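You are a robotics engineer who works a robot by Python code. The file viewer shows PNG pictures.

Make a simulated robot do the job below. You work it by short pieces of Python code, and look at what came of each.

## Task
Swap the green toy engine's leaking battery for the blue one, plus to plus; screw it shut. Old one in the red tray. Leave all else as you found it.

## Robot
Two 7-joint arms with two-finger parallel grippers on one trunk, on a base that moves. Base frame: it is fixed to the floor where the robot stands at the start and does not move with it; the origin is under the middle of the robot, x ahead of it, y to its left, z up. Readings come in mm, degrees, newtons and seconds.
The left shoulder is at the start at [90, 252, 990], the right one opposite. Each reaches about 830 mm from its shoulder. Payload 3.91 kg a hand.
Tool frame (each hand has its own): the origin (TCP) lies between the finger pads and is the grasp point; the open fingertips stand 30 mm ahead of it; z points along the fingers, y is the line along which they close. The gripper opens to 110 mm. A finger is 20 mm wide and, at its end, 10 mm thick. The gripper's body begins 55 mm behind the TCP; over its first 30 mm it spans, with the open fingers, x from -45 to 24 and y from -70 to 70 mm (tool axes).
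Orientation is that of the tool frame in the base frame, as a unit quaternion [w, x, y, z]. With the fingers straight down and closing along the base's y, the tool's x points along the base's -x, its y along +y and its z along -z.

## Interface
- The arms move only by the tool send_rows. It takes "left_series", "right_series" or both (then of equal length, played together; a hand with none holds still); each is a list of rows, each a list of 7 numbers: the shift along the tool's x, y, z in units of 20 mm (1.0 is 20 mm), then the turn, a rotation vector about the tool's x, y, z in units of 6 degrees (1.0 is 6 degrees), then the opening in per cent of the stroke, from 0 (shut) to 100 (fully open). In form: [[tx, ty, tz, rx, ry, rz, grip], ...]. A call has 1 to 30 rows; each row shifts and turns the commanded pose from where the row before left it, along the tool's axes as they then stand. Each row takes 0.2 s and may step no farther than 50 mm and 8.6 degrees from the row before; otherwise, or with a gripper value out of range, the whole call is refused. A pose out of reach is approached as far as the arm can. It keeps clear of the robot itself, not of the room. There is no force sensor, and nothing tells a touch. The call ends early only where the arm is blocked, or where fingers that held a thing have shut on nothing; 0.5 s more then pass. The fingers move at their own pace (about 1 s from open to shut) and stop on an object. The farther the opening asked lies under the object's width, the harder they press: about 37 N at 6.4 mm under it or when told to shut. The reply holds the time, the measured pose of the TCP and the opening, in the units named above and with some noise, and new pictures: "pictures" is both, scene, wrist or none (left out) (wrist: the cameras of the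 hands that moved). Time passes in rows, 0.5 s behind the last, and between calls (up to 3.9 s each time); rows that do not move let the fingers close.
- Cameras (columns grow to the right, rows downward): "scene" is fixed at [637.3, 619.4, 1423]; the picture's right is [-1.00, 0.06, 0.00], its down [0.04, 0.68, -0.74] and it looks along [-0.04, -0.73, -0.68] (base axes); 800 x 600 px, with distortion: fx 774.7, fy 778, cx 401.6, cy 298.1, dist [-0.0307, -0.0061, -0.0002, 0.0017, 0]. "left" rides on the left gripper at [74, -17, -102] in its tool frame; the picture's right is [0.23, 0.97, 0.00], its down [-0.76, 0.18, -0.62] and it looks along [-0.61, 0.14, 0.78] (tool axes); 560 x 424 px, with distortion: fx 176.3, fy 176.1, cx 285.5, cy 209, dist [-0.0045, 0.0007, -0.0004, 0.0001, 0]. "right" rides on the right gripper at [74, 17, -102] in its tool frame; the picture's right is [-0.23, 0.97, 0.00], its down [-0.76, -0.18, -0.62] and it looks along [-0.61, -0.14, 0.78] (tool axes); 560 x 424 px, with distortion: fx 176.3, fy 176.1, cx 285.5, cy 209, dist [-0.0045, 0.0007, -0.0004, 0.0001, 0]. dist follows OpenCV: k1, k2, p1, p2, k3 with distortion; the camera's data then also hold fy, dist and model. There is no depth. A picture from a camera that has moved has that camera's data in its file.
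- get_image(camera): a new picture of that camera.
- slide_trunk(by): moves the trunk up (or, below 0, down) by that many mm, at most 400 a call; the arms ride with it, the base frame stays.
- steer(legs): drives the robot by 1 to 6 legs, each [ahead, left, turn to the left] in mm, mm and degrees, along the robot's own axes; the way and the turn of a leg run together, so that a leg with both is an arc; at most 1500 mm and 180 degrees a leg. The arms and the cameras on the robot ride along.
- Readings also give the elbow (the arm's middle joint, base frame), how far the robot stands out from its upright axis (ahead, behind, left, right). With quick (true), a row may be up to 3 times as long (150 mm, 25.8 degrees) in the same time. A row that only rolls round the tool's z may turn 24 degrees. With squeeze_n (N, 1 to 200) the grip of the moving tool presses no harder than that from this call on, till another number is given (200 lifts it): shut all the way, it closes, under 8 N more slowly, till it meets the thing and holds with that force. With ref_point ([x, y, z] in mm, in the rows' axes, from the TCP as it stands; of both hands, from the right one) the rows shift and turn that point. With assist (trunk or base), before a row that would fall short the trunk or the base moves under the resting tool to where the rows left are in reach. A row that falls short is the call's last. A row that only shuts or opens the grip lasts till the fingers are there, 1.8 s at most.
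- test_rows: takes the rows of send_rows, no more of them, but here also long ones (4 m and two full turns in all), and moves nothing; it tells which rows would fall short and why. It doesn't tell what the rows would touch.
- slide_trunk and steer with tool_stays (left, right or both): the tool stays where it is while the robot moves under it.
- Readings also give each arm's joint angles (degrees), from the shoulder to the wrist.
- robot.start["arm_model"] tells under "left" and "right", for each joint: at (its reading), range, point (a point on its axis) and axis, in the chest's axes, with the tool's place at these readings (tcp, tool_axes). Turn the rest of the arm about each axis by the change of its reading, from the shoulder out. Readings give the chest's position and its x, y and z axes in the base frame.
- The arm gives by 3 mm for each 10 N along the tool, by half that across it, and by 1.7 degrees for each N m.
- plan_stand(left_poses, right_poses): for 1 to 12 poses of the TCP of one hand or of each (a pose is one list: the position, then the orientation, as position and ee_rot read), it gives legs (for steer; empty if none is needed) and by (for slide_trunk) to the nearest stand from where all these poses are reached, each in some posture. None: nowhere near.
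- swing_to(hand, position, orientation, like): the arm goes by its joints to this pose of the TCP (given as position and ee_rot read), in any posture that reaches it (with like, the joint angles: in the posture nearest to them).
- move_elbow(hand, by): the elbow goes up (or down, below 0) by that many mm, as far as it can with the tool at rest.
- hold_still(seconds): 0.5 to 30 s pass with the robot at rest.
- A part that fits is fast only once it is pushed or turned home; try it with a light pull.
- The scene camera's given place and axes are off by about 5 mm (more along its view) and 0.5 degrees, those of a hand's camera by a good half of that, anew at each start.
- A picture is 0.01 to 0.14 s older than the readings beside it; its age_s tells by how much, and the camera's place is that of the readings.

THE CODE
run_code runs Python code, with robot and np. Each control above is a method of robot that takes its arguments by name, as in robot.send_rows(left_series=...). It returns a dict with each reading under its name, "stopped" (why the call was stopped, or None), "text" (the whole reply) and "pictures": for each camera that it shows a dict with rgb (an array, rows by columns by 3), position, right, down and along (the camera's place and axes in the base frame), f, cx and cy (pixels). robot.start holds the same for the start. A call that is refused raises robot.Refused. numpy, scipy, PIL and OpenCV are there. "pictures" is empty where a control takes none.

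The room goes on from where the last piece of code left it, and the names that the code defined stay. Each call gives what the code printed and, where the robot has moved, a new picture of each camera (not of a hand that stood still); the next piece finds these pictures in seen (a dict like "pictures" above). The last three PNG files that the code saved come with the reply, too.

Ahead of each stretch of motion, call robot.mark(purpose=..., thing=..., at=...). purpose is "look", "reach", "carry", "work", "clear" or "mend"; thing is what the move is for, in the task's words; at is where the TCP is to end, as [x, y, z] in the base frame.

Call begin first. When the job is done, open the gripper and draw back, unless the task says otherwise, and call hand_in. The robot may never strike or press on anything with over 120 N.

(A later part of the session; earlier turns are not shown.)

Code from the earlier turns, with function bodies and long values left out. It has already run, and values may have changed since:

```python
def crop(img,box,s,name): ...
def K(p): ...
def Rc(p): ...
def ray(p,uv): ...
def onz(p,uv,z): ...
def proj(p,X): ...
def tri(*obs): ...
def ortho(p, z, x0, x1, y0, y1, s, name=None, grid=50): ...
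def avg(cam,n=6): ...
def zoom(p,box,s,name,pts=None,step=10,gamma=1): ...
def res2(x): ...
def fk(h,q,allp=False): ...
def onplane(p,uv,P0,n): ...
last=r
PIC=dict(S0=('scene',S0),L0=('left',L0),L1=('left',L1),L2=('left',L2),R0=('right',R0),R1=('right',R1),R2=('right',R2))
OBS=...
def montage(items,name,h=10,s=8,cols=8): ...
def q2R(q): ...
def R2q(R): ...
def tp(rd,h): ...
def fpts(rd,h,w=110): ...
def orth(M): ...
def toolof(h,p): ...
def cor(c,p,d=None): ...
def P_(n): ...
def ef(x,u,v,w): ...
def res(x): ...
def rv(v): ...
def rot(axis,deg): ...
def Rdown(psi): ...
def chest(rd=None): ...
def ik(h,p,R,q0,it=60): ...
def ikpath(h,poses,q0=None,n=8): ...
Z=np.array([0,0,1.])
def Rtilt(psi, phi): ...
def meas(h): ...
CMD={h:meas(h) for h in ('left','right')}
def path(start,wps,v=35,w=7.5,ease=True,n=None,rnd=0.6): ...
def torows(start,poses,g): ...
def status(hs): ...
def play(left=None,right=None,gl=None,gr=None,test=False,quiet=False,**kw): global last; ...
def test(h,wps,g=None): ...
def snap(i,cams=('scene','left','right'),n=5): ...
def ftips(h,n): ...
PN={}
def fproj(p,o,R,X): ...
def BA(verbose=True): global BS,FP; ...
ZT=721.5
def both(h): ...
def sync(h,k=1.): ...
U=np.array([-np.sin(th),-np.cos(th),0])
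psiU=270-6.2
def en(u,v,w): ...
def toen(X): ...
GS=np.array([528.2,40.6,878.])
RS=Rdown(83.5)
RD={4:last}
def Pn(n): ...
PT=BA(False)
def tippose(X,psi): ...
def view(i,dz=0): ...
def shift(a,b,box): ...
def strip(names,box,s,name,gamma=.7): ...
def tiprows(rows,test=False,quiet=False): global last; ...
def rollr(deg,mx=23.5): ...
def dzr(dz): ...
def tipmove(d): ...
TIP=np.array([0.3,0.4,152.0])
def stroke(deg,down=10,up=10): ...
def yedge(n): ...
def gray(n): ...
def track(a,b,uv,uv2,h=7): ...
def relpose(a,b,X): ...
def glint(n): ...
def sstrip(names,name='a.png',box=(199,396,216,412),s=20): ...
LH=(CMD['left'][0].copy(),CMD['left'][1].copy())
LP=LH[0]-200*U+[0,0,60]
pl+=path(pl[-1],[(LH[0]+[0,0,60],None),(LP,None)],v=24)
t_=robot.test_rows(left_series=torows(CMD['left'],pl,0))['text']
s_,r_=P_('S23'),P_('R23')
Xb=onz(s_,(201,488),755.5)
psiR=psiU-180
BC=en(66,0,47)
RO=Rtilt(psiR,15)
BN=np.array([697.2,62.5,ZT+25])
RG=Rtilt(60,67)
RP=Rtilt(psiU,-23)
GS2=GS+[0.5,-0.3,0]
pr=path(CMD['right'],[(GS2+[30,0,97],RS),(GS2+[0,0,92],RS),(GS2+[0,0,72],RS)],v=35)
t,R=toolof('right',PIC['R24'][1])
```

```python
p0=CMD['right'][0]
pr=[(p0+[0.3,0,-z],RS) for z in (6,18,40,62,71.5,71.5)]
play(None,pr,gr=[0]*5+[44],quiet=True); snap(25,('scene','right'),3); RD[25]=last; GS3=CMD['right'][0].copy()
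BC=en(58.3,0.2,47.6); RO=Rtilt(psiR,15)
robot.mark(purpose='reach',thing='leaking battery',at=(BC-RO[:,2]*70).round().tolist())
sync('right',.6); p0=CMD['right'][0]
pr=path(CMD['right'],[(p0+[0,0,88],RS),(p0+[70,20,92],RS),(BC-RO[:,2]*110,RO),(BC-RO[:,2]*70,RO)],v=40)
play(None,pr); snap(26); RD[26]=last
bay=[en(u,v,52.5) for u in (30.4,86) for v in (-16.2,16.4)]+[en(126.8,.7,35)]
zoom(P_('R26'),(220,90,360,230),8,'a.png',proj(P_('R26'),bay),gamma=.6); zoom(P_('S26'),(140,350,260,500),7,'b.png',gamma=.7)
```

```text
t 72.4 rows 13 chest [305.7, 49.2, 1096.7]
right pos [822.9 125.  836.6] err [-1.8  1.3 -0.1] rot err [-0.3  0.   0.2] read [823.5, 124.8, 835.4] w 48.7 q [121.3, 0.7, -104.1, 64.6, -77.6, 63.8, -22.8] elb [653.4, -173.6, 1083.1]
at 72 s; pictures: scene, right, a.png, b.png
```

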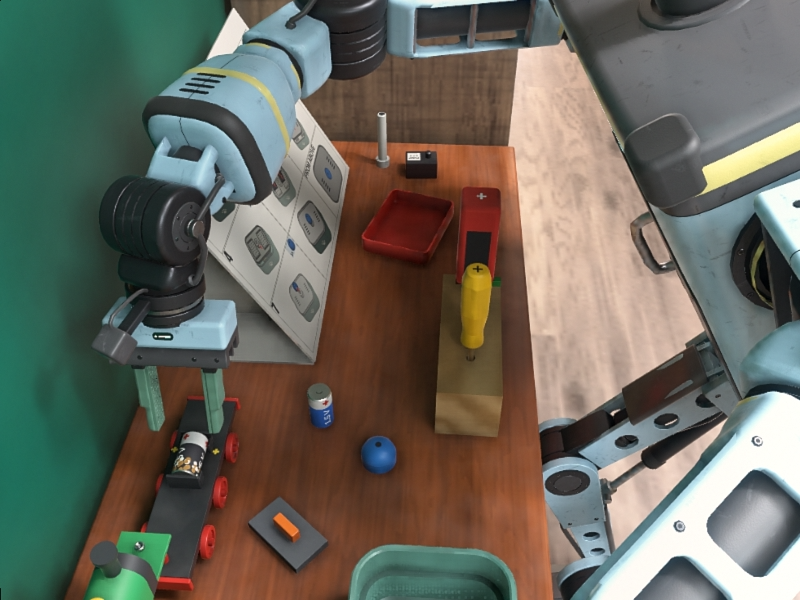

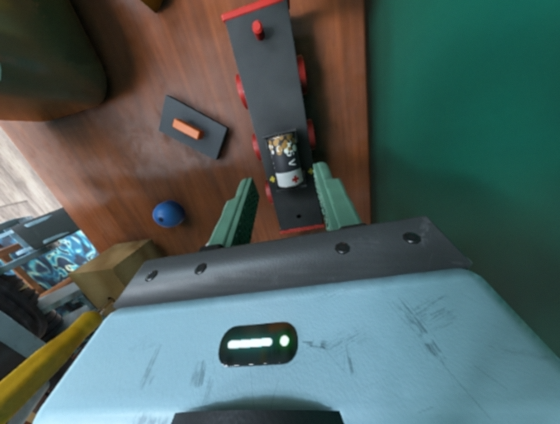

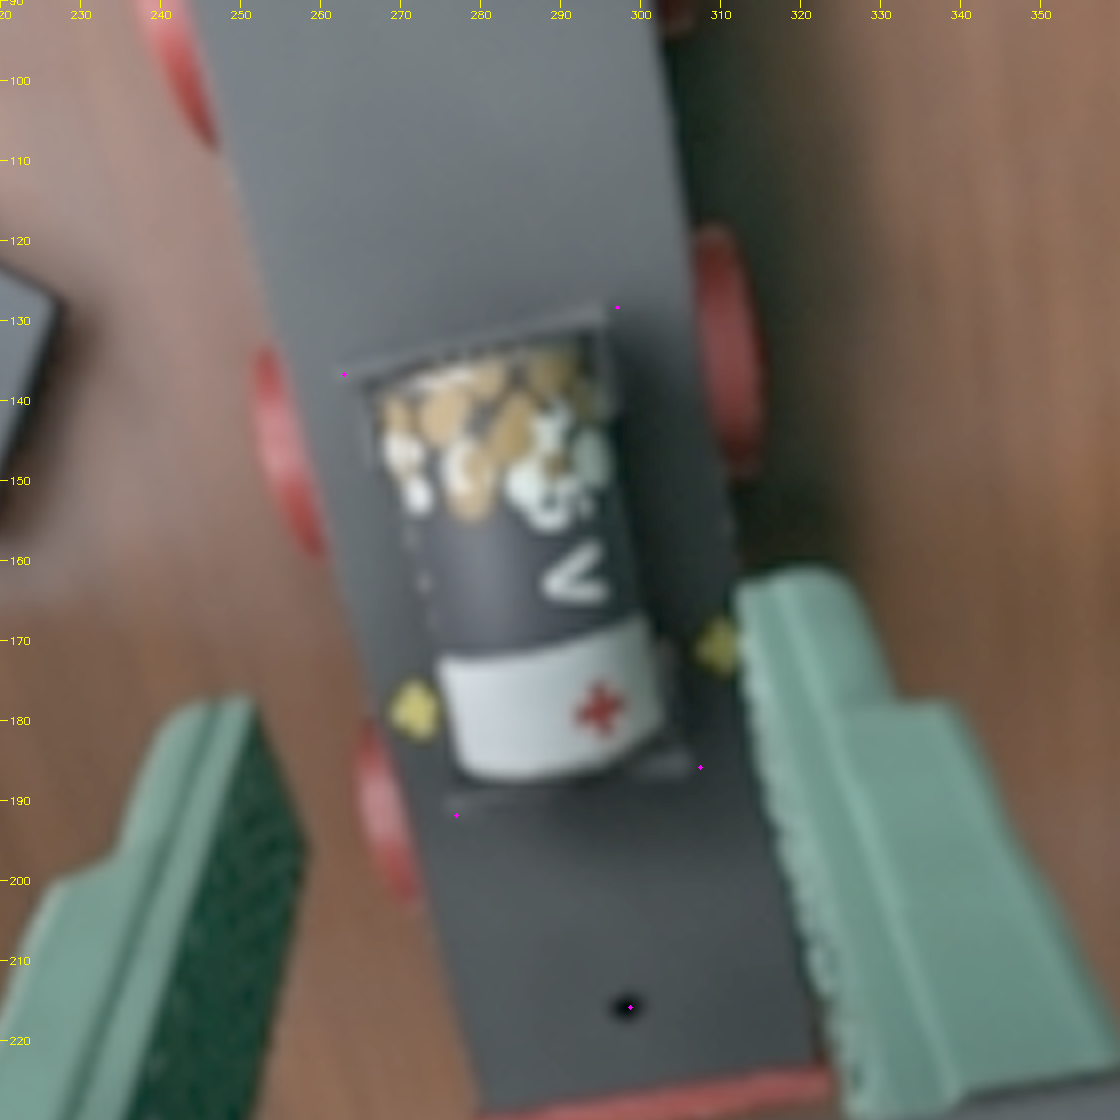

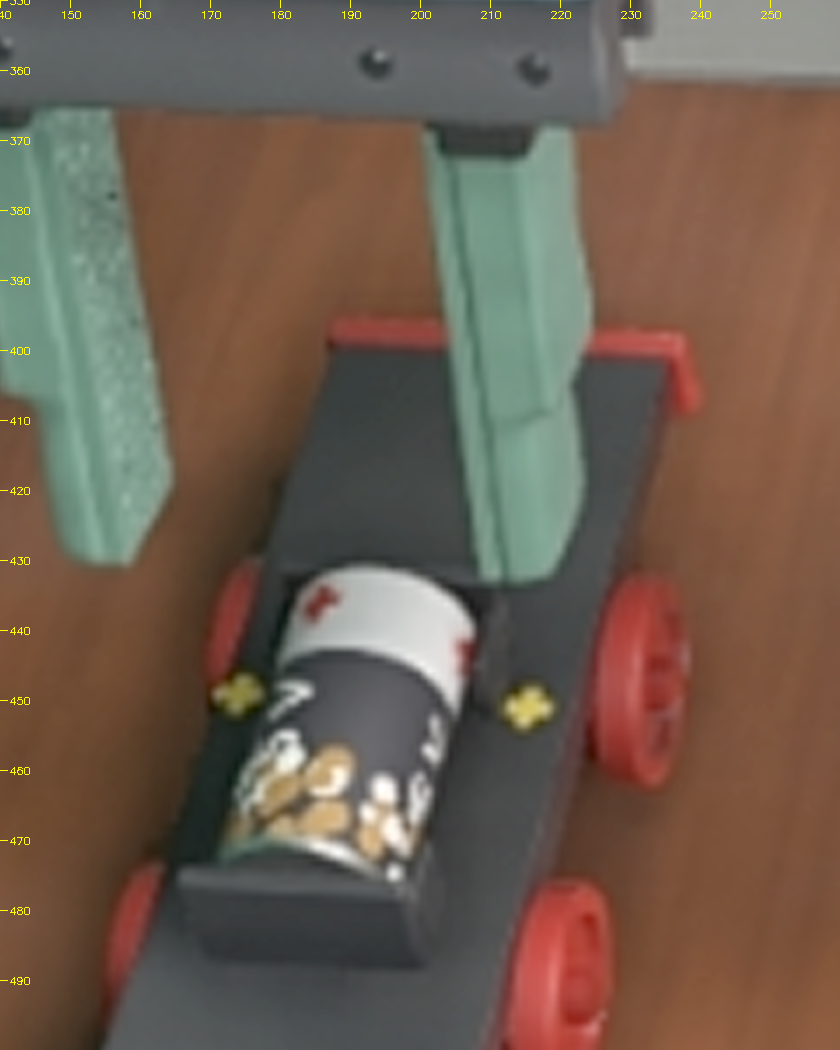

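```python
OBS['hole']=dict(S23=(208,410.8),R23=(315.6,81.7),R26=(298.3,215.8))
OBS['plusN']=dict(S23=(215.3,451),R23=(281.5,56.3),R26=(271.9,178.7))
OBS['plusF']=dict(S23=(173.8,449),R23=(309,26.8),R26=(309.8,170.9))
OBS['pwN']=dict(S23=(210.7,432),R23=(288.8,62.3),R26=(275.4,191.5))
OBS['pwF']=dict(S23=(180.5,430.3),R23=(310.7,38),R26=(306.5,186))
OBS['mwN']=dict(S23=(197.5,477.7),R26=(262.5,136))
OBS['mwF']=dict(S23=(165.2,475.7),R26=(295.7,127.7))
for k,uv in dict(f1=(233.3,73.5),f2=(228.2,36)).items(): OBS[k]['R23']=uv
it=[]
for n in ('R23','R26'):
    for k in ('ball','f1','f2','f3','f4','b4','b6','b3','yhole','sb','pin'):
        uv=proj(P_(n),PT[k])[0]
        if 0<uv[0]<560 and 0<uv[1]: it.append((f'{k} {n} {uv[0]:.1f},{uv[1]:.1f}',PIC[n][1]['rgb'],uv))
montage(it,'a.png',h=10,s=9)
```

```text
at 72 s; pictures: a.png
```

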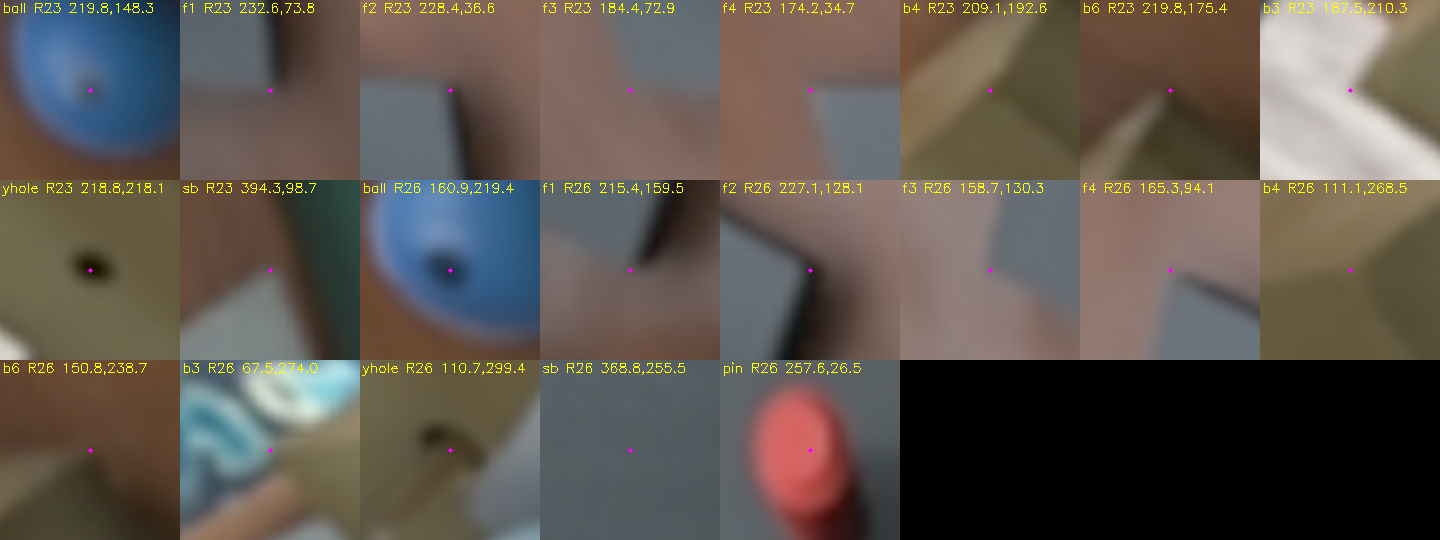

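```python
for k,uv in dict(ball=(219.8,148.2),f1=(232.7,73.7),f2=(228.3,36.1),f3=(184.2,72.9),f4=(174.2,34.6),b4=(209.1,192.6),b6=(219.8,175.2),b3=(187.3,210.3),yhole=(218.9,217.8),sb=(394.4,98.3)).items(): OBS[k]['R23']=uv
for k,uv in dict(ball=(160.5,219.1),f1=(215.5,159.5),f2=(226.8,127.8),f3=(158.3,130.4),f4=(165.2,94),b4=(111.1,268.8),b6=(150.8,238.7),pin=(256,26.3)).items(): OBS[k]['R26']=uv
PT=BA(False); print(PN['R26'])
for k in ('hole','plusN','plusF','pwN','pwF','mwN','mwF','pin','screw','bat'): print(k,PT[k].round(1),toen(PT[k]).round(1))
c,(t,R)=Pn('R26'); print(t,CMD['right'][0])
for uv in [(265.7,148.5),(297.5,142),(304,170),(266,138),(293.5,130.8),(303,184)]: print(uv,toen(onz(c,uv,ZT+52.5)).round(1))
for uv in [(274.8,172),(301,167),(267.5,140),(294,135),(303,181),(277.5,186)]: print('bat',uv,toen(onz(c,uv,ZT+48)).round(1))
```

```text
scene [ 1.85  0.61  2.9  -0.33 -0.18 -0.06] [1.87 1.92 1.4  0.14 0.13 0.08]
left [-3.32  2.11 -1.86 -0.05  0.02 -0.11] [0.38 0.52 0.82 0.13 0.11 0.1 ]
right [ 1.49  1.23  3.11  0.15 -0.13  0.05] [0.34 0.48 0.75 0.11 0.1  0.09]
finger [ 0.78  0.72 -0.2   0.15] base [ 0.44 -0.05  0.14 -0.09]
rms 0.62 [('b3 L1', array([-0.1,  0.9])), ('b5 L3', array([ 0. , -1.3])), ('bat L5', array([0.1, 1. ])), ('tip5 R5', array([-0.4, -1. ]))]
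[ 0.568 -0.19   0.269  0.004  0.009 -0.033]
hole [818.7  73.6 756.3] [127.    0.8  34.8]
plusN [804.3 127.2 756.2] [75.2 20.9 34.7]
plusF [847.8 122.4 756.2] [ 75.3 -22.9  34.7]
pwN [806.8 116.2 774. ] [85.9 17.3 52.5]
pwF [839.7 112.9 774.9] [ 85.6 -15.8  53.4]
mwN [813.8 171.7 774. ] [29.9 16.3 52.5]
mwF [845.6 168.4 775.1] [ 29.7 -15.7  53.6]
pin [838.1 248.  768.3] [-48.5   0.3  46.8]
screw [818.   72.5 762.7] [128.1   1.3  41.2]
bat [697.1  62.5 767.9] [151.1 120.4  46.4]
[823.5   124.849 836.917] [824.748 123.751 836.715]
(265.7, 148.5) [41.3 16.1 52.5]
(297.5, 142) [ 42.1 -14.9  52.5]
(304, 170) [ 69.3 -16.2  52.5]
(266, 138) [32.2 13.4 52.5]
(293.5, 130.8) [ 31.8 -13.2  52.5]
(303, 184) [ 83.3 -12.6  52.5]
bat (274.8, 172) [66.  13.8 48. ]
bat (301, 167) [ 66.6 -13.8  48. ]
bat (267.5, 140) [34.3 13.1 48. ]
bat (294, 135) [ 35.5 -12.8  48. ]
bat (303, 181) [ 81.4 -13.1  48. ]
bat (277.5, 186) [81.3 14.6 48. ]
at 72 s; pictures: none, as the robot has not moved
```

```python
CMD['right']=(np.array([823.5,124.85,836.5]),CMD['right'][1])
BC=en(57.6,0.45,47.8); GB=BC-RO[:,2]*22.5
robot.mark(purpose='reach',thing='leaking battery',at=GB.round().tolist())
pr=path(CMD['right'],[(GB-RO[:,2]*30,RO),(GB,RO)],v=14)
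play(None,pr+[pr[-1]],gr=[44]*(len(pr)-2)+[38,34,0]); snap(27,('scene','right'),3); RD[27]=last
robot.mark(purpose='carry',thing='leaking battery',at=(GB+[0,0,7]).round().tolist())
play(None,[(GB+[0,0,z],RO) for z in (1.5,4,7)]); snap(28,('scene','right'),3); RD[28]=last
for a in ('S27','S28'): print(a,'front',shift('S26',a,(231,393,245,415)),'wheel',shift('S26',a,(226,428,243,466)),'rear',shift('S26',a,(170,568,200,595)))
strip(['S27','S28'],(140,380,260,600),4.5,'a.png'); strip(['R27','R28'],(220,110,360,250),5,'b.png')
```

```text
t 74.2 rows 6 chest [305.7, 49.3, 1096.7]
right pos [826.4 137.6 791.2] err [0.5 0.9 0.2] rot err [-0.3  0.1  0.1] read [826.1, 138.5, 790.0] w 24.7 q [116.2, -3.2, -105.4, 57.9, -79.2, 61.3, -25.3] elb [649.8, -157.1, 1048.9]
t 75.4 rows 3 chest [306.0, 49.3, 1096.7]
right pos [825.3 136.4 798.4] err [-0.6 -0.3  0.4] rot err [-0.4  0.1  0.2] read [824.2, 136.5, 797.0] w 24.7 q [117.0, -2.7, -105.1, 58.8, -79.1, 61.9, -24.9] elb [653.4, -161.9, 1057.9]
S27 front (array([0.88, 0.64], dtype=float32), 0.76) wheel (array([ 0.23, -0.22], dtype=float32), 0.95) rear (array([ 0.39, -0.16], dtype=float32), 0.99)
S28 front (array([ 0.13, -5.48], dtype=float32), 0.73) wheel (array([-0.37, -5.62], dtype=float32), 0.89) rear (array([ 0.58, -3.98], dtype=float32), 0.98)
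at 75 s; pictures: scene, right, a.png, b.png
```

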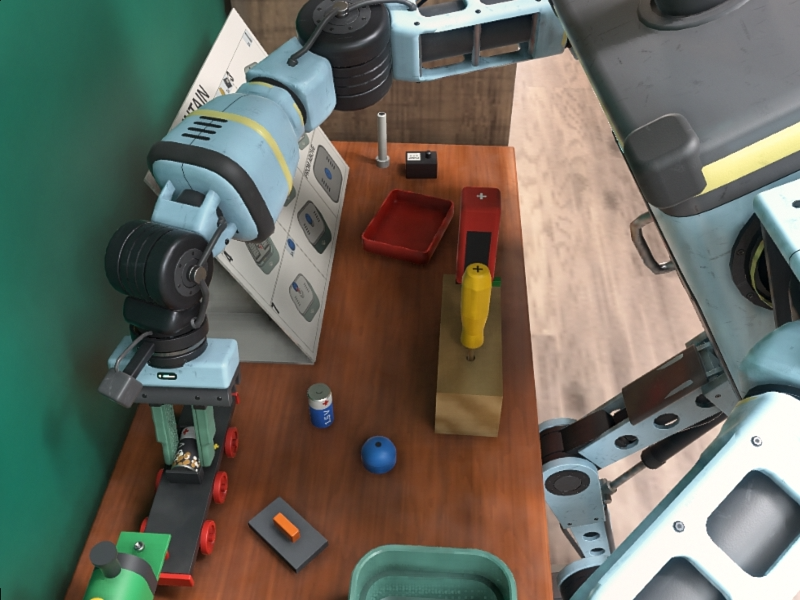

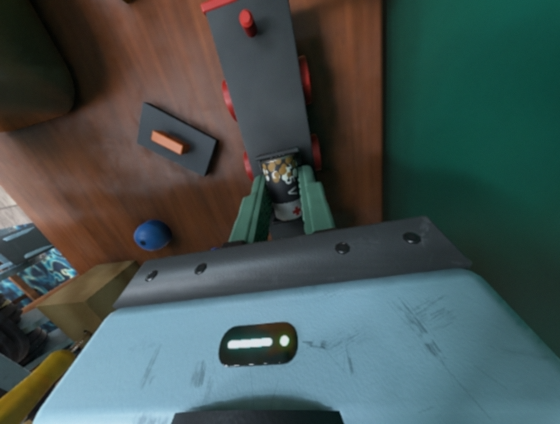

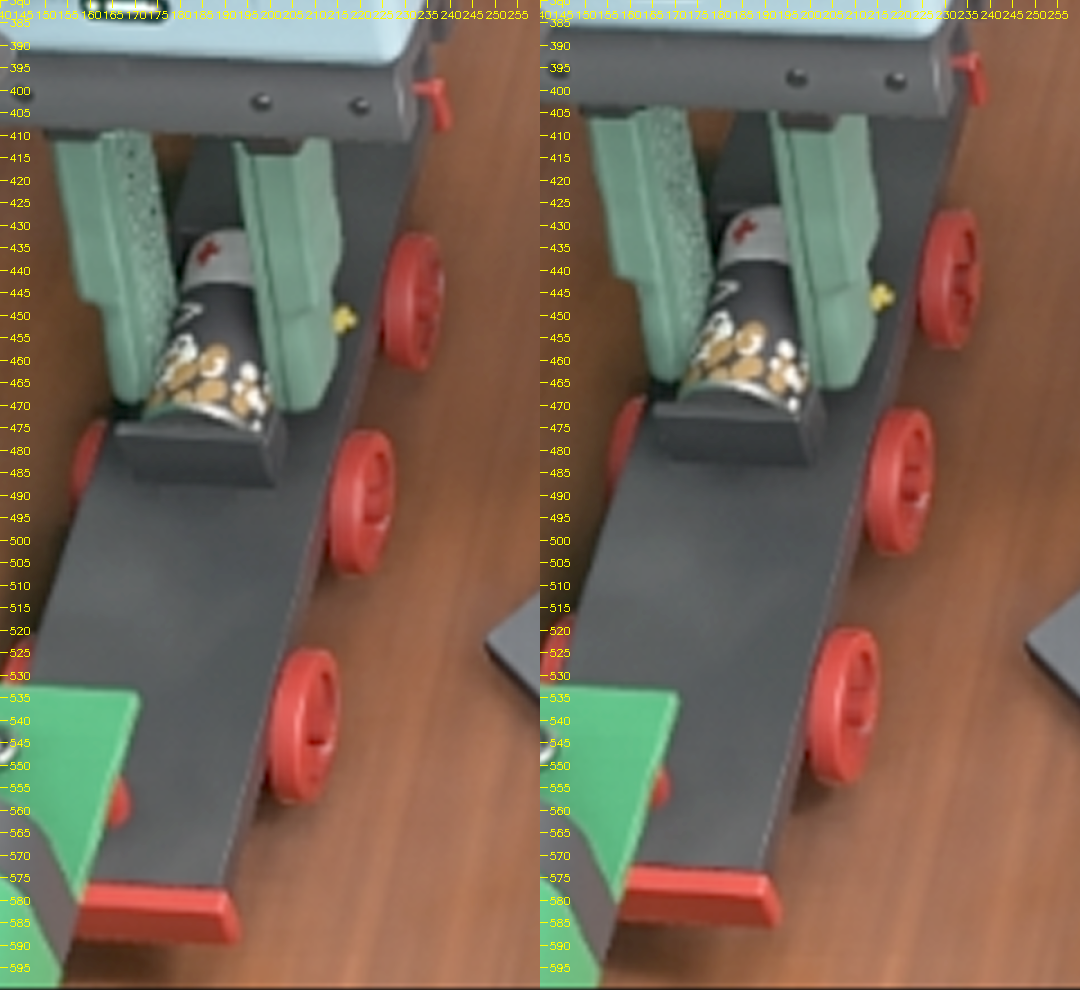

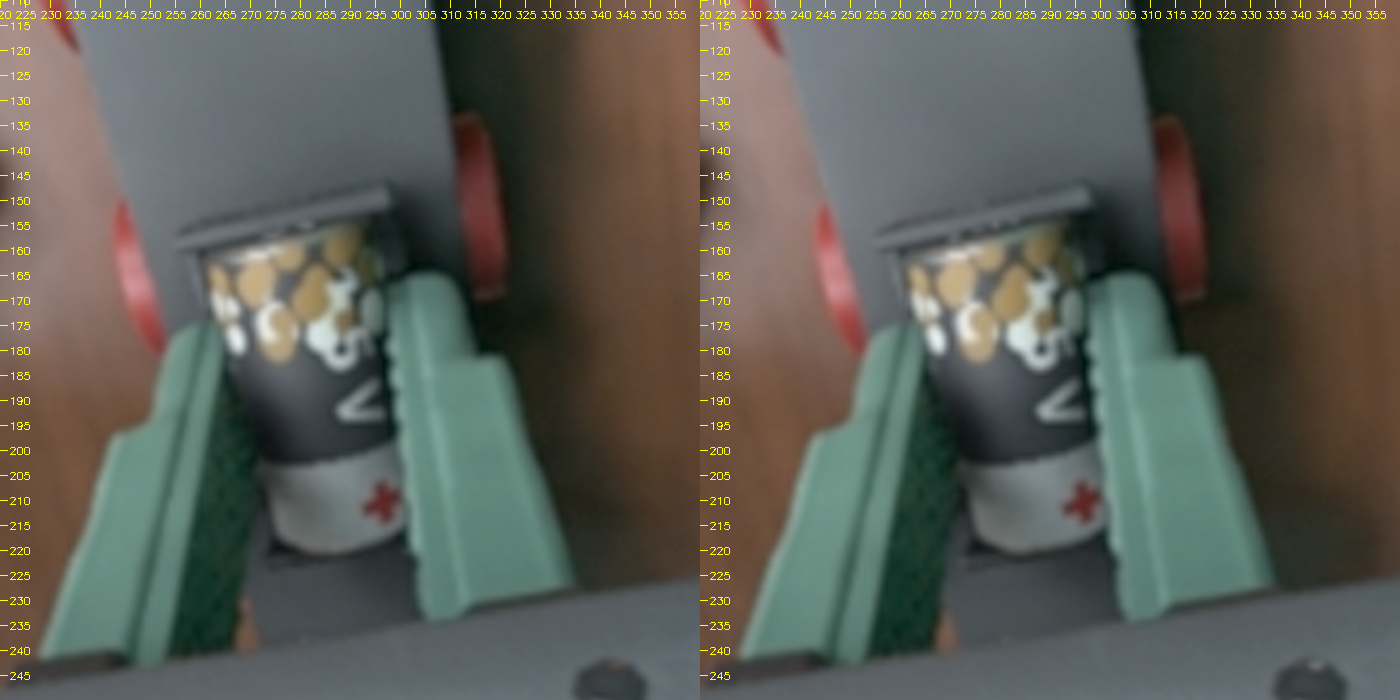

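```python
AX=np.cross(U,Z)
def batpose(dz,deg): Q=rot(AX,deg); return (BC+[0,0,dz]-Q@RO[:,2]*22.5,Q@RO)
robot.mark(purpose='work',thing='leaking battery',at=batpose(1.8,6)[0].round().tolist())
play(None,[batpose(*a) for a in ((4,1),(1.8,2.5),(1.8,4.5),(1.8,6))]); snap(29,('scene','right'),3); RD[29]=last
for a in ('S29',): print(a,'wheel',shift('S26',a,(226,428,243,466)),'rear',shift('S26',a,(170,568,200,595)))
print('bat in hand',shift('R27','R29',(266,160,294,185)),shift('R27','R29',(280,186,298,216)),'wall',shift('R27','R29',(285,142,304,155)))
strip(['S27','S29'],(140,380,260,600),4.5,'a.png'); strip(['R27','R29'],(220,110,360,250),5,'b.png')
```

```text
t 76.6 rows 4 chest [305.8, 49.1, 1096.7]
right pos [825.  136.7 795.8] err [-1.1 -2.3  2.5] rot err [ 0.3 -0.4 -0.1] read [826.1, 139.3, 794.2] w 24.7 q [117.4, -6.6, -106.7, 54.2, -79.3, 66.2, -24.7] elb [649.1, -137.3, 1059.2]
S29 wheel (array([-0.04, -5.31], dtype=float32), 0.9) rear (array([ 0.89, -2.29], dtype=float32), 0.98)
bat in hand (array([0.01, 0.03], dtype=float32), 1.0) (array([0.  , 0.01], dtype=float32), 1.0) wall (array([0.65, 0.42], dtype=float32), 0.95)
at 77 s; pictures: scene, right, a.png, b.png
```

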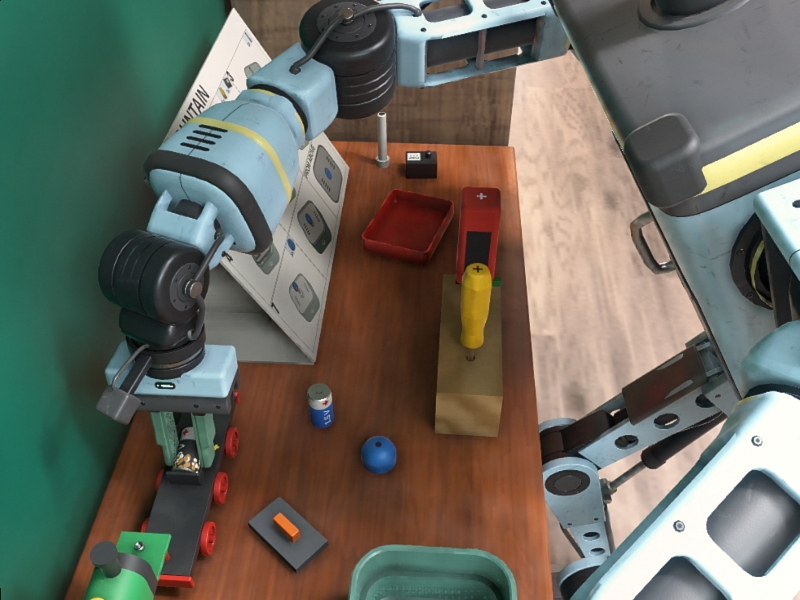

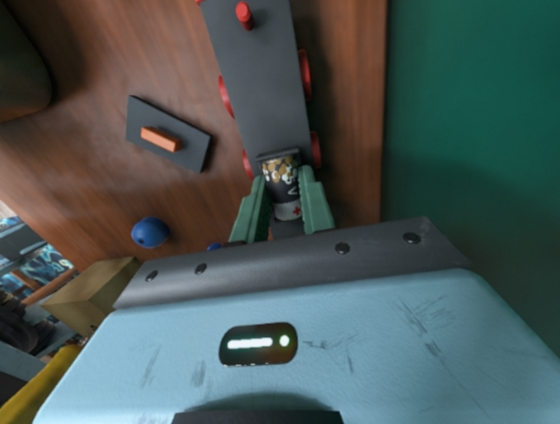

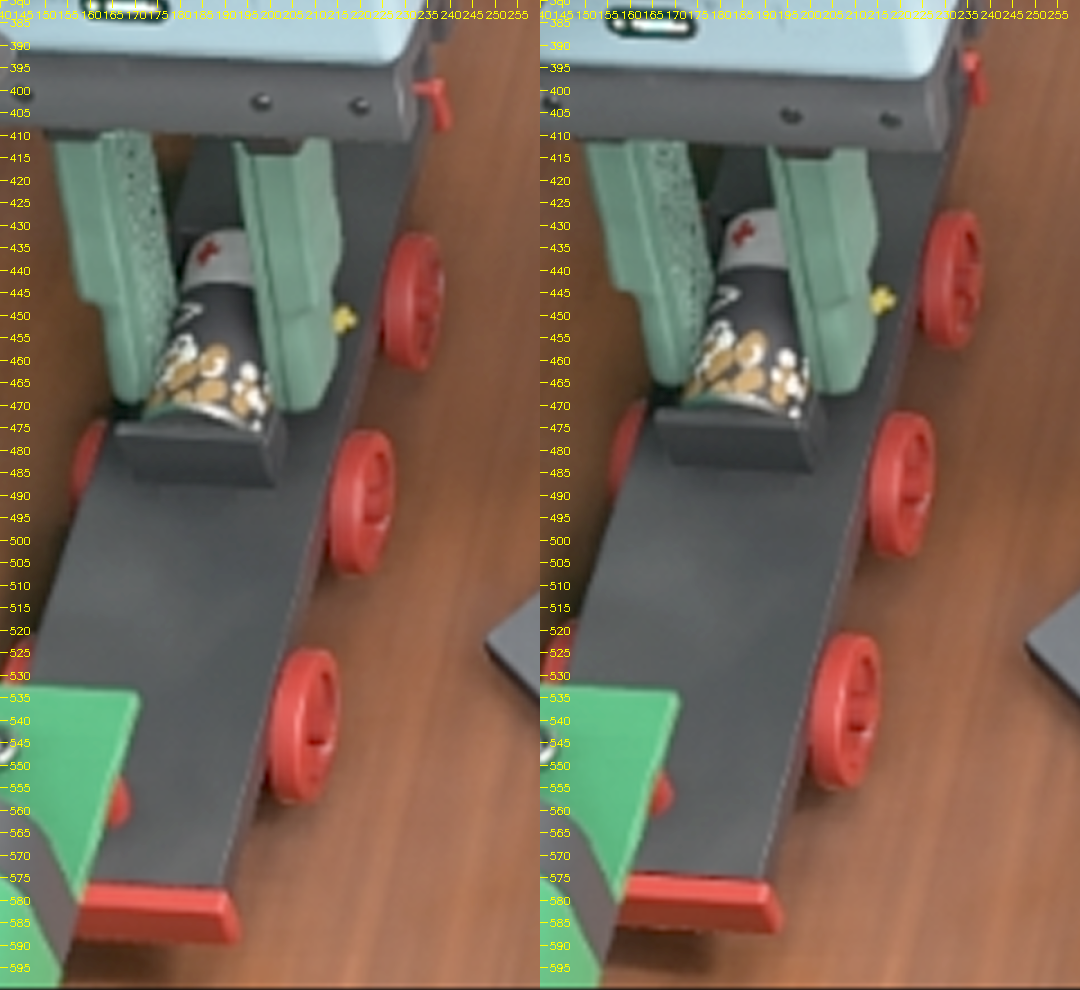

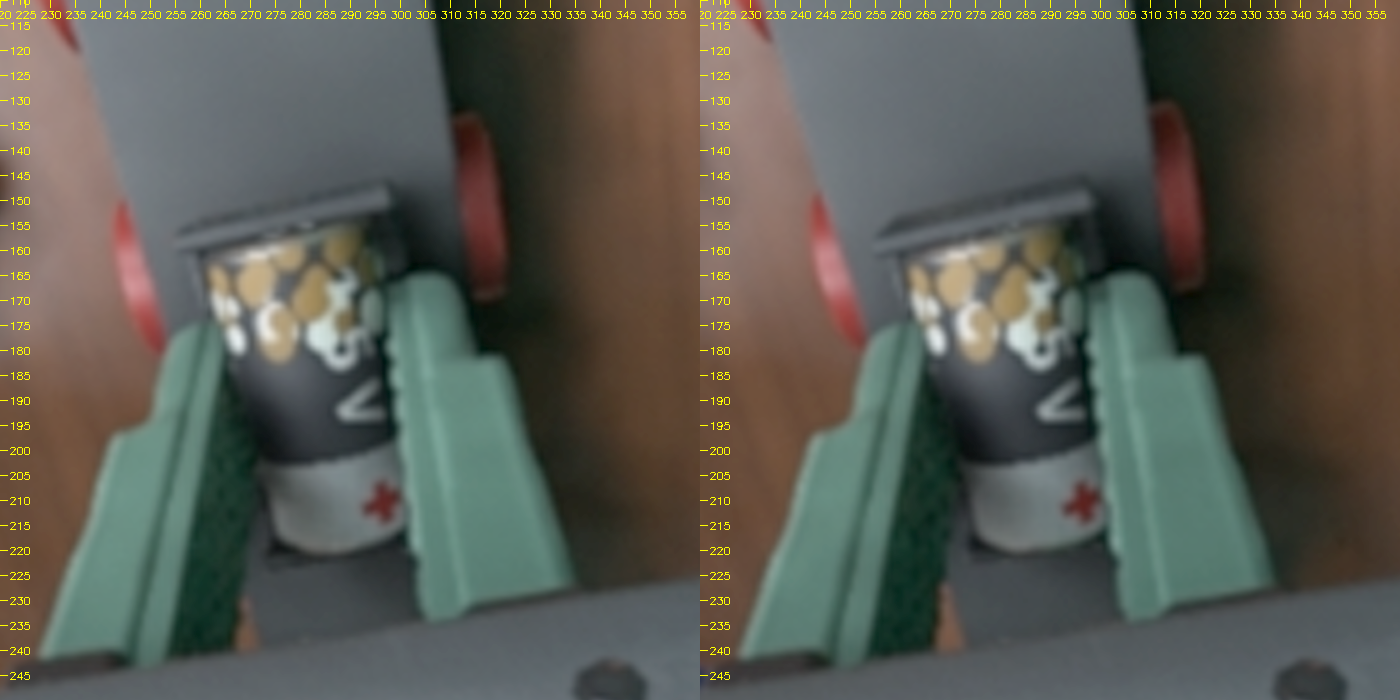

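```python
print([tri((P_('S0'),a),(P_('R2'),b)) for a,b in [((362.5,236),(222,147.5)),((427,253),(222,104)),((454,202),(164,95)),((394,189),(172,138))]])
LD=np.array([630.6,-39,LH[0][2]-34.7])
pl=path(CMD['left'],[([700,330,866],None),([650,130,850],None),(LD+[0,0,55],None),(LD+[0,0,8],None)],v=30)
pr=[batpose(*a) for a in ((1.5,4),(1,2),(0,0))]
t_=robot.test_rows(left_series=torows(CMD['left'],pl,0))['text']; print(t_,len(pl))
if 'every' in t_:
    robot.mark(purpose='carry',thing='engine cover',at=LD.round().tolist())
    play(pl,pr); snap(30); RD[30]=last
    print('wheel',shift('S26','S30',(226,428,243,466)),'rear',shift('S26','S30',(170,568,200,595)))
    zoom(P_('S30'),(300,210,440,420),5,'a.png')
```

```text
[(array([ 645.9, -234. ,  747.6]), [1.4, 1.4]), (array([ 556.9, -190.7,  747.7]), [0.9, 0.9]), (array([ 509.5, -309.2,  745. ]), [1.0, 1.0]), (array([ 595.9, -350.1,  743.1]), [0.7, 0.7])]
every row is in reach 22
t 81.4 rows 22 chest [305.8, 49.3, 1096.2]
left pos [630.2 -38.1 760.6] err [-0.4  0.9 -0.7] rot err [0.1 0.1 0. ] read [633.0, -39.7, 759.4] w 51.2 q [81.1, 24.6, -82.9, 106.0, 75.7, -38.3, 151.8] elb [563.0, 415.2, 889.7]
right pos [826.6 135.7 793.7] err [ 0.6 -1.   2.7] rot err [-0.1  0.1  0.1] read [826.7, 137.5, 792.1] w 24.7 q [117.3, -2.9, -106.6, 58.4, -77.6, 60.6, -25.4] elb [650.2, -158.2, 1056.5]
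wheel (array([-0.14, -1.21], dtype=float32), 0.88) rear (array([ 0.3 , -1.25], dtype=float32), 0.87)
at 81 s; pictures: scene, right, left, a.png
```

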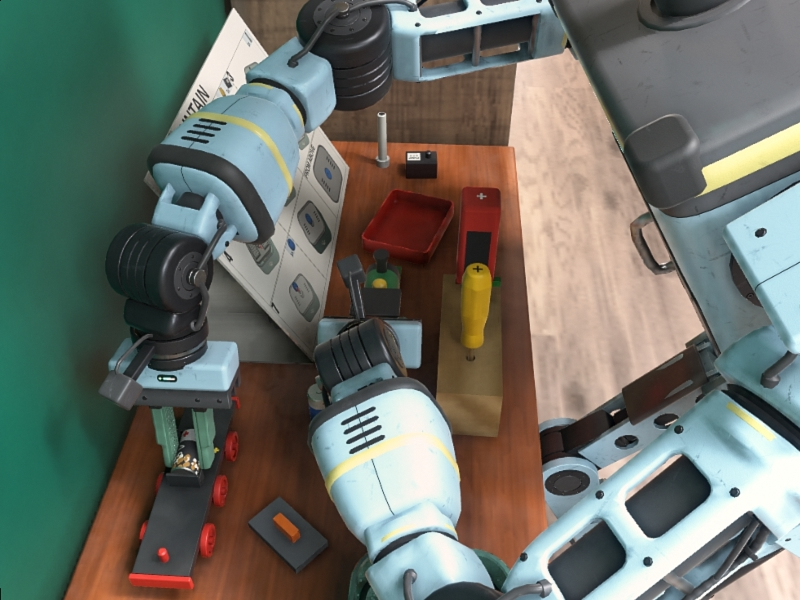

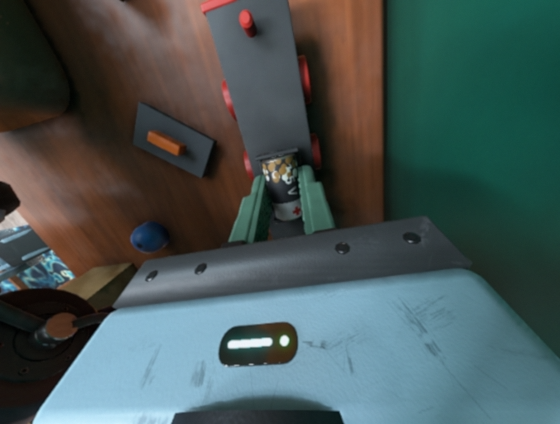

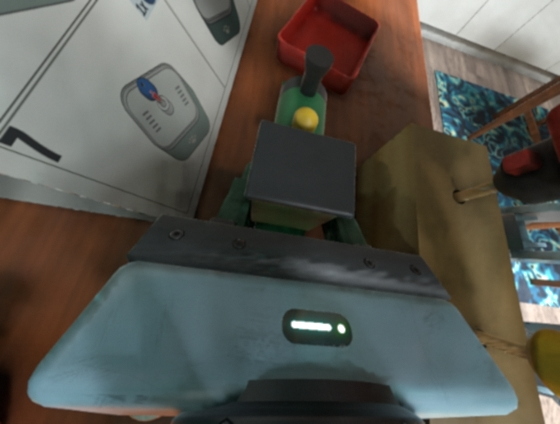

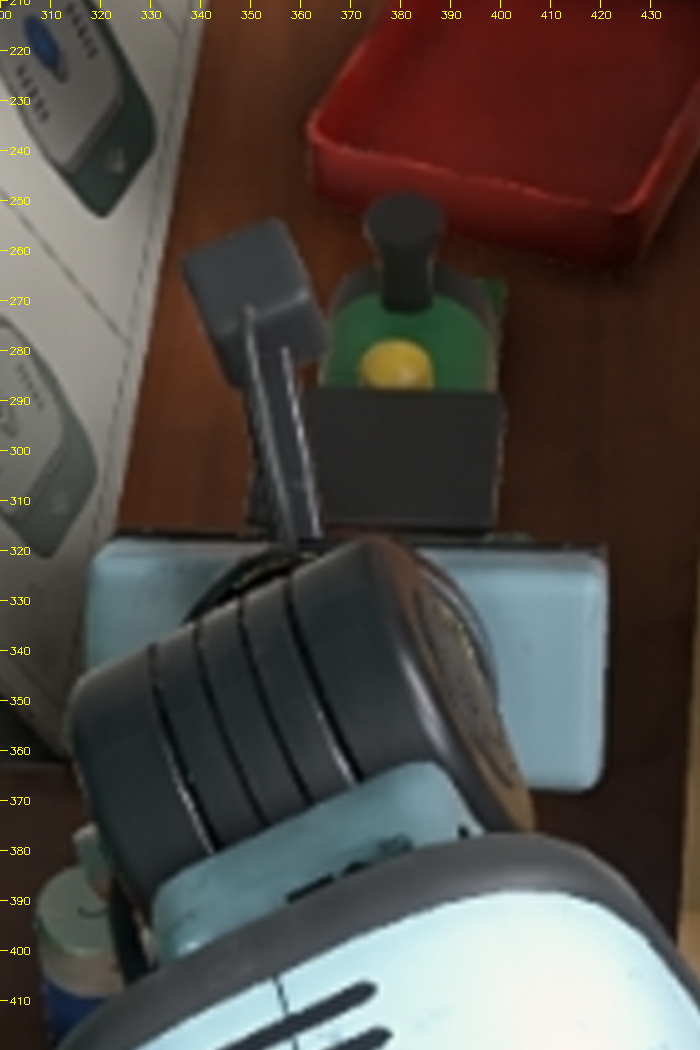

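```python
play([(LD+[0,0,z],LH[1]) for z in (5,3,1.5,0.3)],quiet=True); snap(31,('scene','left'),3); RD[31]=last; status(['left'])
robot.mark(purpose='clear',thing='engine cover',at=LD.round().tolist())
play([CMD['left']],gl=[62]); snap(32,('scene','left'),3); RD[32]=last; LD2=(CMD['left'][0].copy(),CMD['left'][1].copy())
for a in ('L23','L30','L31','L32'): print(a,'dome',shift('L21',a,(292,104,322,134)),'roof',shift('L21',a,(255,188,345,216)))
print('newbat',shift('S26','S32',(303,382,322,420)))
```

```text
left pos [631.  -38.1 751.2] err [ 0.4  0.9 -2.4] rot err [0.  0.1 0. ] read [632.1, -38.9, 752.1] w 51.2 q [80.4, 24.4, -83.2, 104.9, 76.0, -37.8, 150.5] elb [565.7, 411.8, 884.4]
t 83.2 rows 1 chest [305.8, 49.3, 1096.2]
left pos [630.9 -38.2 751.4] err [ 0.3  0.8 -2.2] rot err [-0.   0.1  0. ] read [632.1, -39.0, 752.2] w 68.6 q [80.4, 24.4, -83.2, 104.9, 76.0, -37.8, 150.5] elb [565.7, 411.8, 884.4]
L23 dome (array([-0.01, -0.73], dtype=float32), 0.98) roof (array([-2.94, -1.75], dtype=float32), 0.97)
L30 dome (array([-1.53, -1.05], dtype=float32), 0.93) roof (array([-18.36,  -2.81], dtype=float32), 0.85)
L31 dome (array([-1.45, -0.85], dtype=float32), 0.92) roof (array([-18.17,  -2.78], dtype=float32), 0.86)
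L32 dome (array([-1.67, -0.44], dtype=float32), 0.93) roof (array([-9.42, -0.76], dtype=float32), 0.8)
newbat (array([-0.85, -0.58], dtype=float32), 0.8)
at 83 s; pictures: scene, left
```

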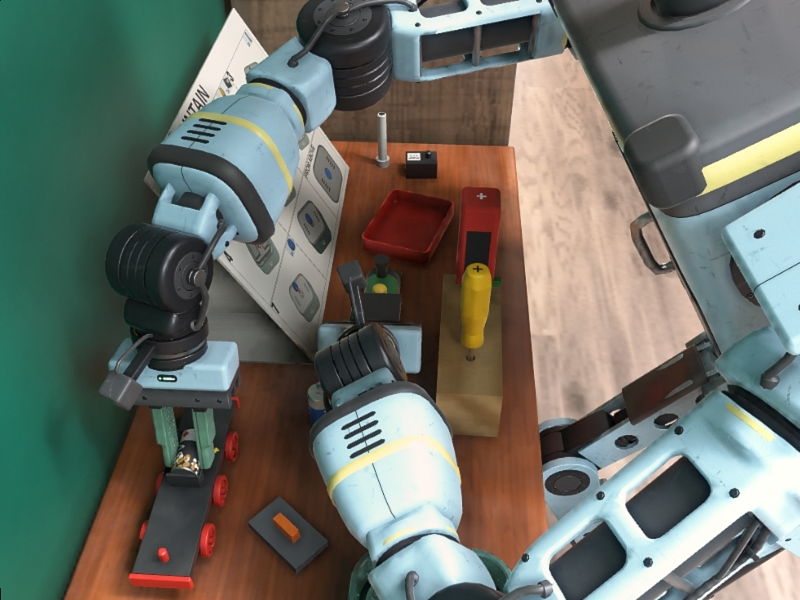

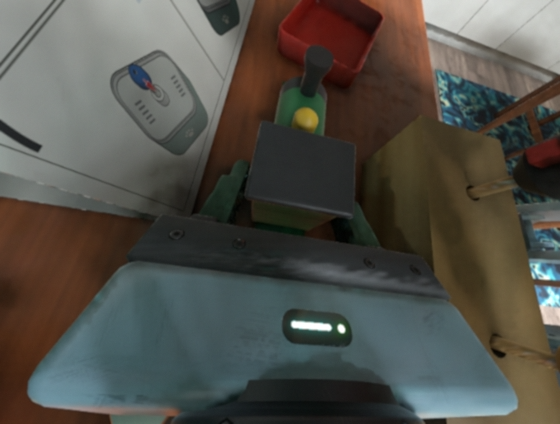

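```python
RH=Rtilt(psiU,60); PH=en(-8,0.4,58.4)
p0=CMD['left'][0]
pl=path(CMD['left'],[(p0+[3,28,25],None),([638,25,835],None),([680,195,862],RH),(PH-25*U+[0,0,35],RH),(PH+[0,0,5],RH)],v=36)
g=np.concatenate([[62]*5,np.linspace(62,20,len(pl)-7),[20,20]])
t_=robot.test_rows(left_series=torows(CMD['left'],pl+[(PH+[0,0,-5],RH)],list(g)+[20]))['text']; print(t_,len(pl))
if 'every' in t_:
    robot.mark(purpose='reach',thing='engine chassis',at=PH.round().tolist())
    play(pl+[(PH+[0,0,z],RH) for z in (1,-2,-4)],None,list(g)+[20]*3); snap(33); RD[33]=last; status(['right'])
    print('wheel',shift('S26','S33',(226,428,243,466)),'newbat',shift('S26','S33',(303,382,338,430)),'fountain',shift('S26','S33',(345,540,400,590)))
    zoom(P_('S33'),(340,240,420,380),7,'a.png');zoom(P_('R33'),(200,60,380,250),5,'b.png',gamma=.7)
```

```text
every row is in reach 15
t 87.0 rows 18 chest [305.3, 49.2, 1096.8]
left pos [834.8 208.7 779.2] err [1.1 1.  3.3] rot err [-0.4 -0.1 -0. ] read [834.1, 206.4, 779.1] w 22.3 q [84.9, 34.6, -61.9, 63.5, 122.9, -71.0, 91.6] elb [565.0, 468.1, 929.0]
right pos [826.4 135.7 793.7] err [ 0.5 -1.   2.6] rot err [-0.1  0.   0. ] read [826.7, 137.4, 792.1] w 24.7 q [117.1, -3.0, -106.7, 58.2, -77.6, 60.5, -25.5] elb [650.2, -158.2, 1056.5]
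wheel (array([-0.14, -1.41], dtype=float32), 0.91) newbat (array([0.  , 0.01], dtype=float32), 1.0) fountain (array([-0.43, -0.1 ], dtype=float32), 0.95)
at 87 s; pictures: scene, left, a.png, b.png
```

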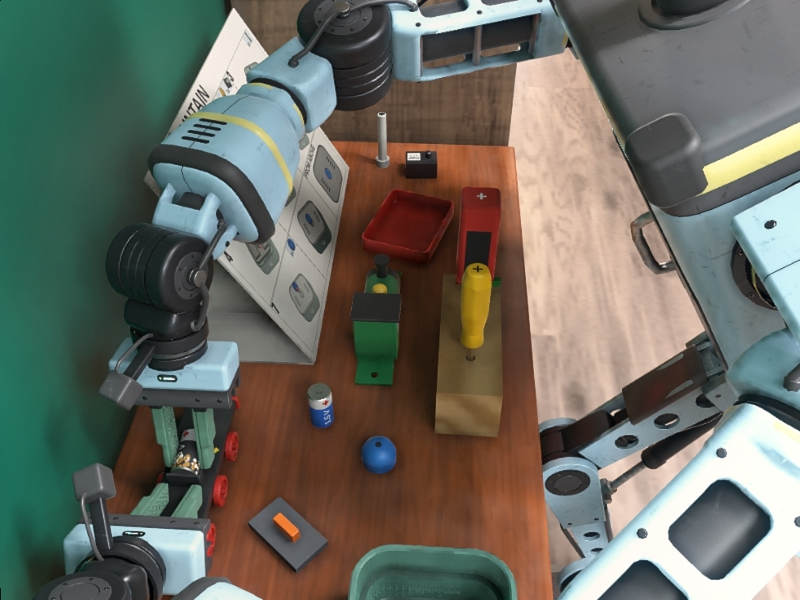

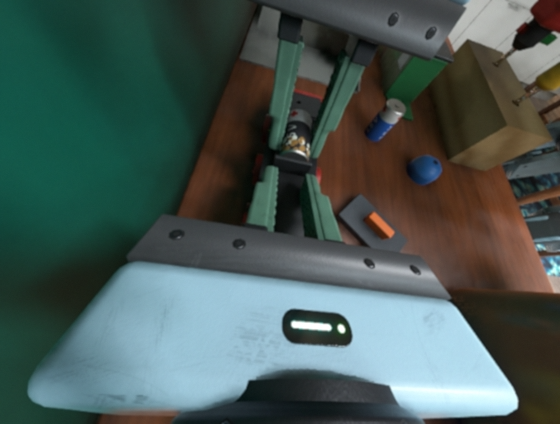

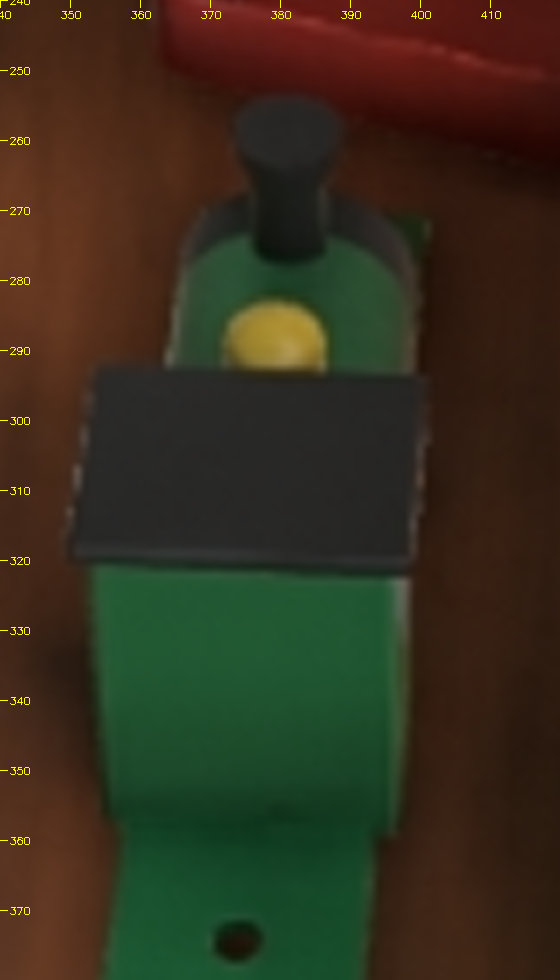

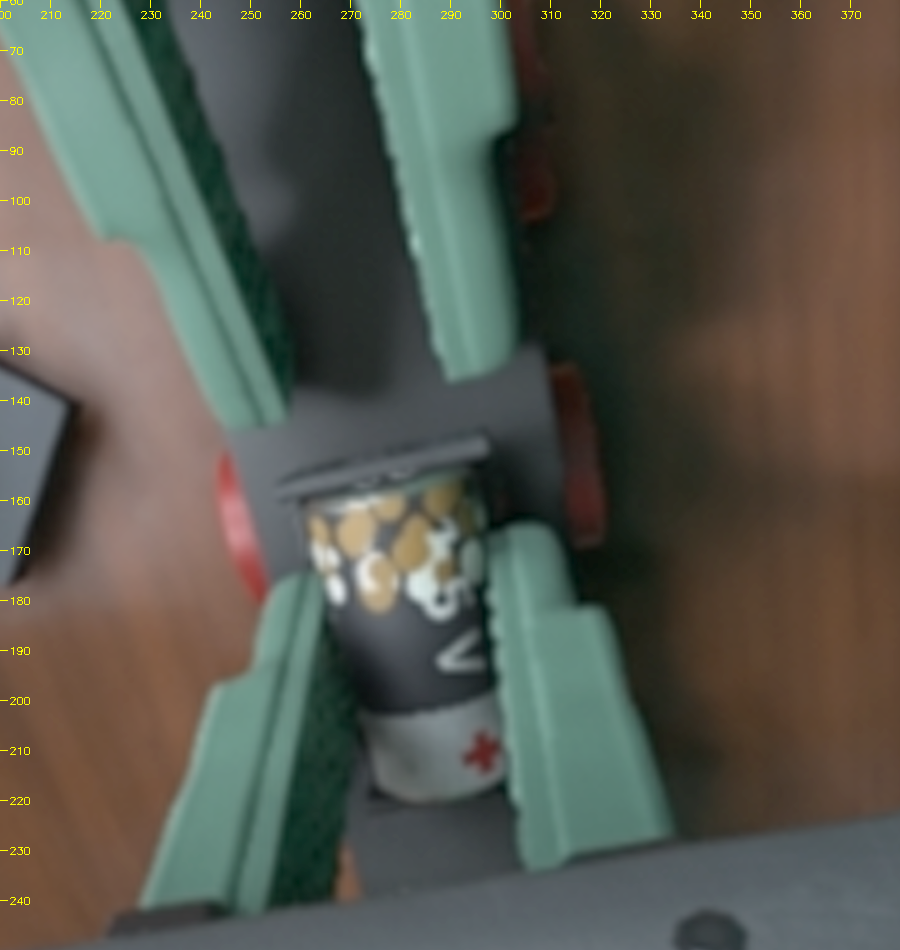

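```python
robot.mark(purpose='work',thing='leaking battery',at=(GB+[0,0,12]).round().tolist())
play(None,[batpose(z,0) for z in (3,6,9,12)]); snap(34,n=3); RD[34]=last; status(['left'])
print('wheel',shift('S26','S34',(226,428,243,466)))
strip(['S33','S34'],(140,380,260,560),4.5,'a.png'); strip(['R33','R34'],(220,110,360,250),5,'b.png');strip(['L33','L34'],(250,70,350,190),6,'c.png')
```

```text
t 88.1 rows 4 chest [305.2, 49.1, 1096.7]
right pos [825.2 135.8 805. ] err [-0.7 -0.9  1.9] rot err [ 0.1  0.1 -0. ] read [826.9, 137.2, 803.4] w 24.7 q [118.3, -2.5, -106.1, 59.3, -77.3, 61.3, -24.8] elb [651.9, -159.3, 1064.2]
left pos [833.4 206.6 779.2] err [-0.2 -1.1  3.3] rot err [-0.5 -0.2 -0. ] read [834.0, 206.2, 779.0] w 22.3 q [84.9, 34.6, -61.9, 63.5, 123.0, -71.0, 91.5] elb [564.7, 471.7, 927.4]
wheel (array([ 0.25, -1.45], dtype=float32), 0.94)
at 88 s; pictures: scene, right, a.png, b.png, c.png
```

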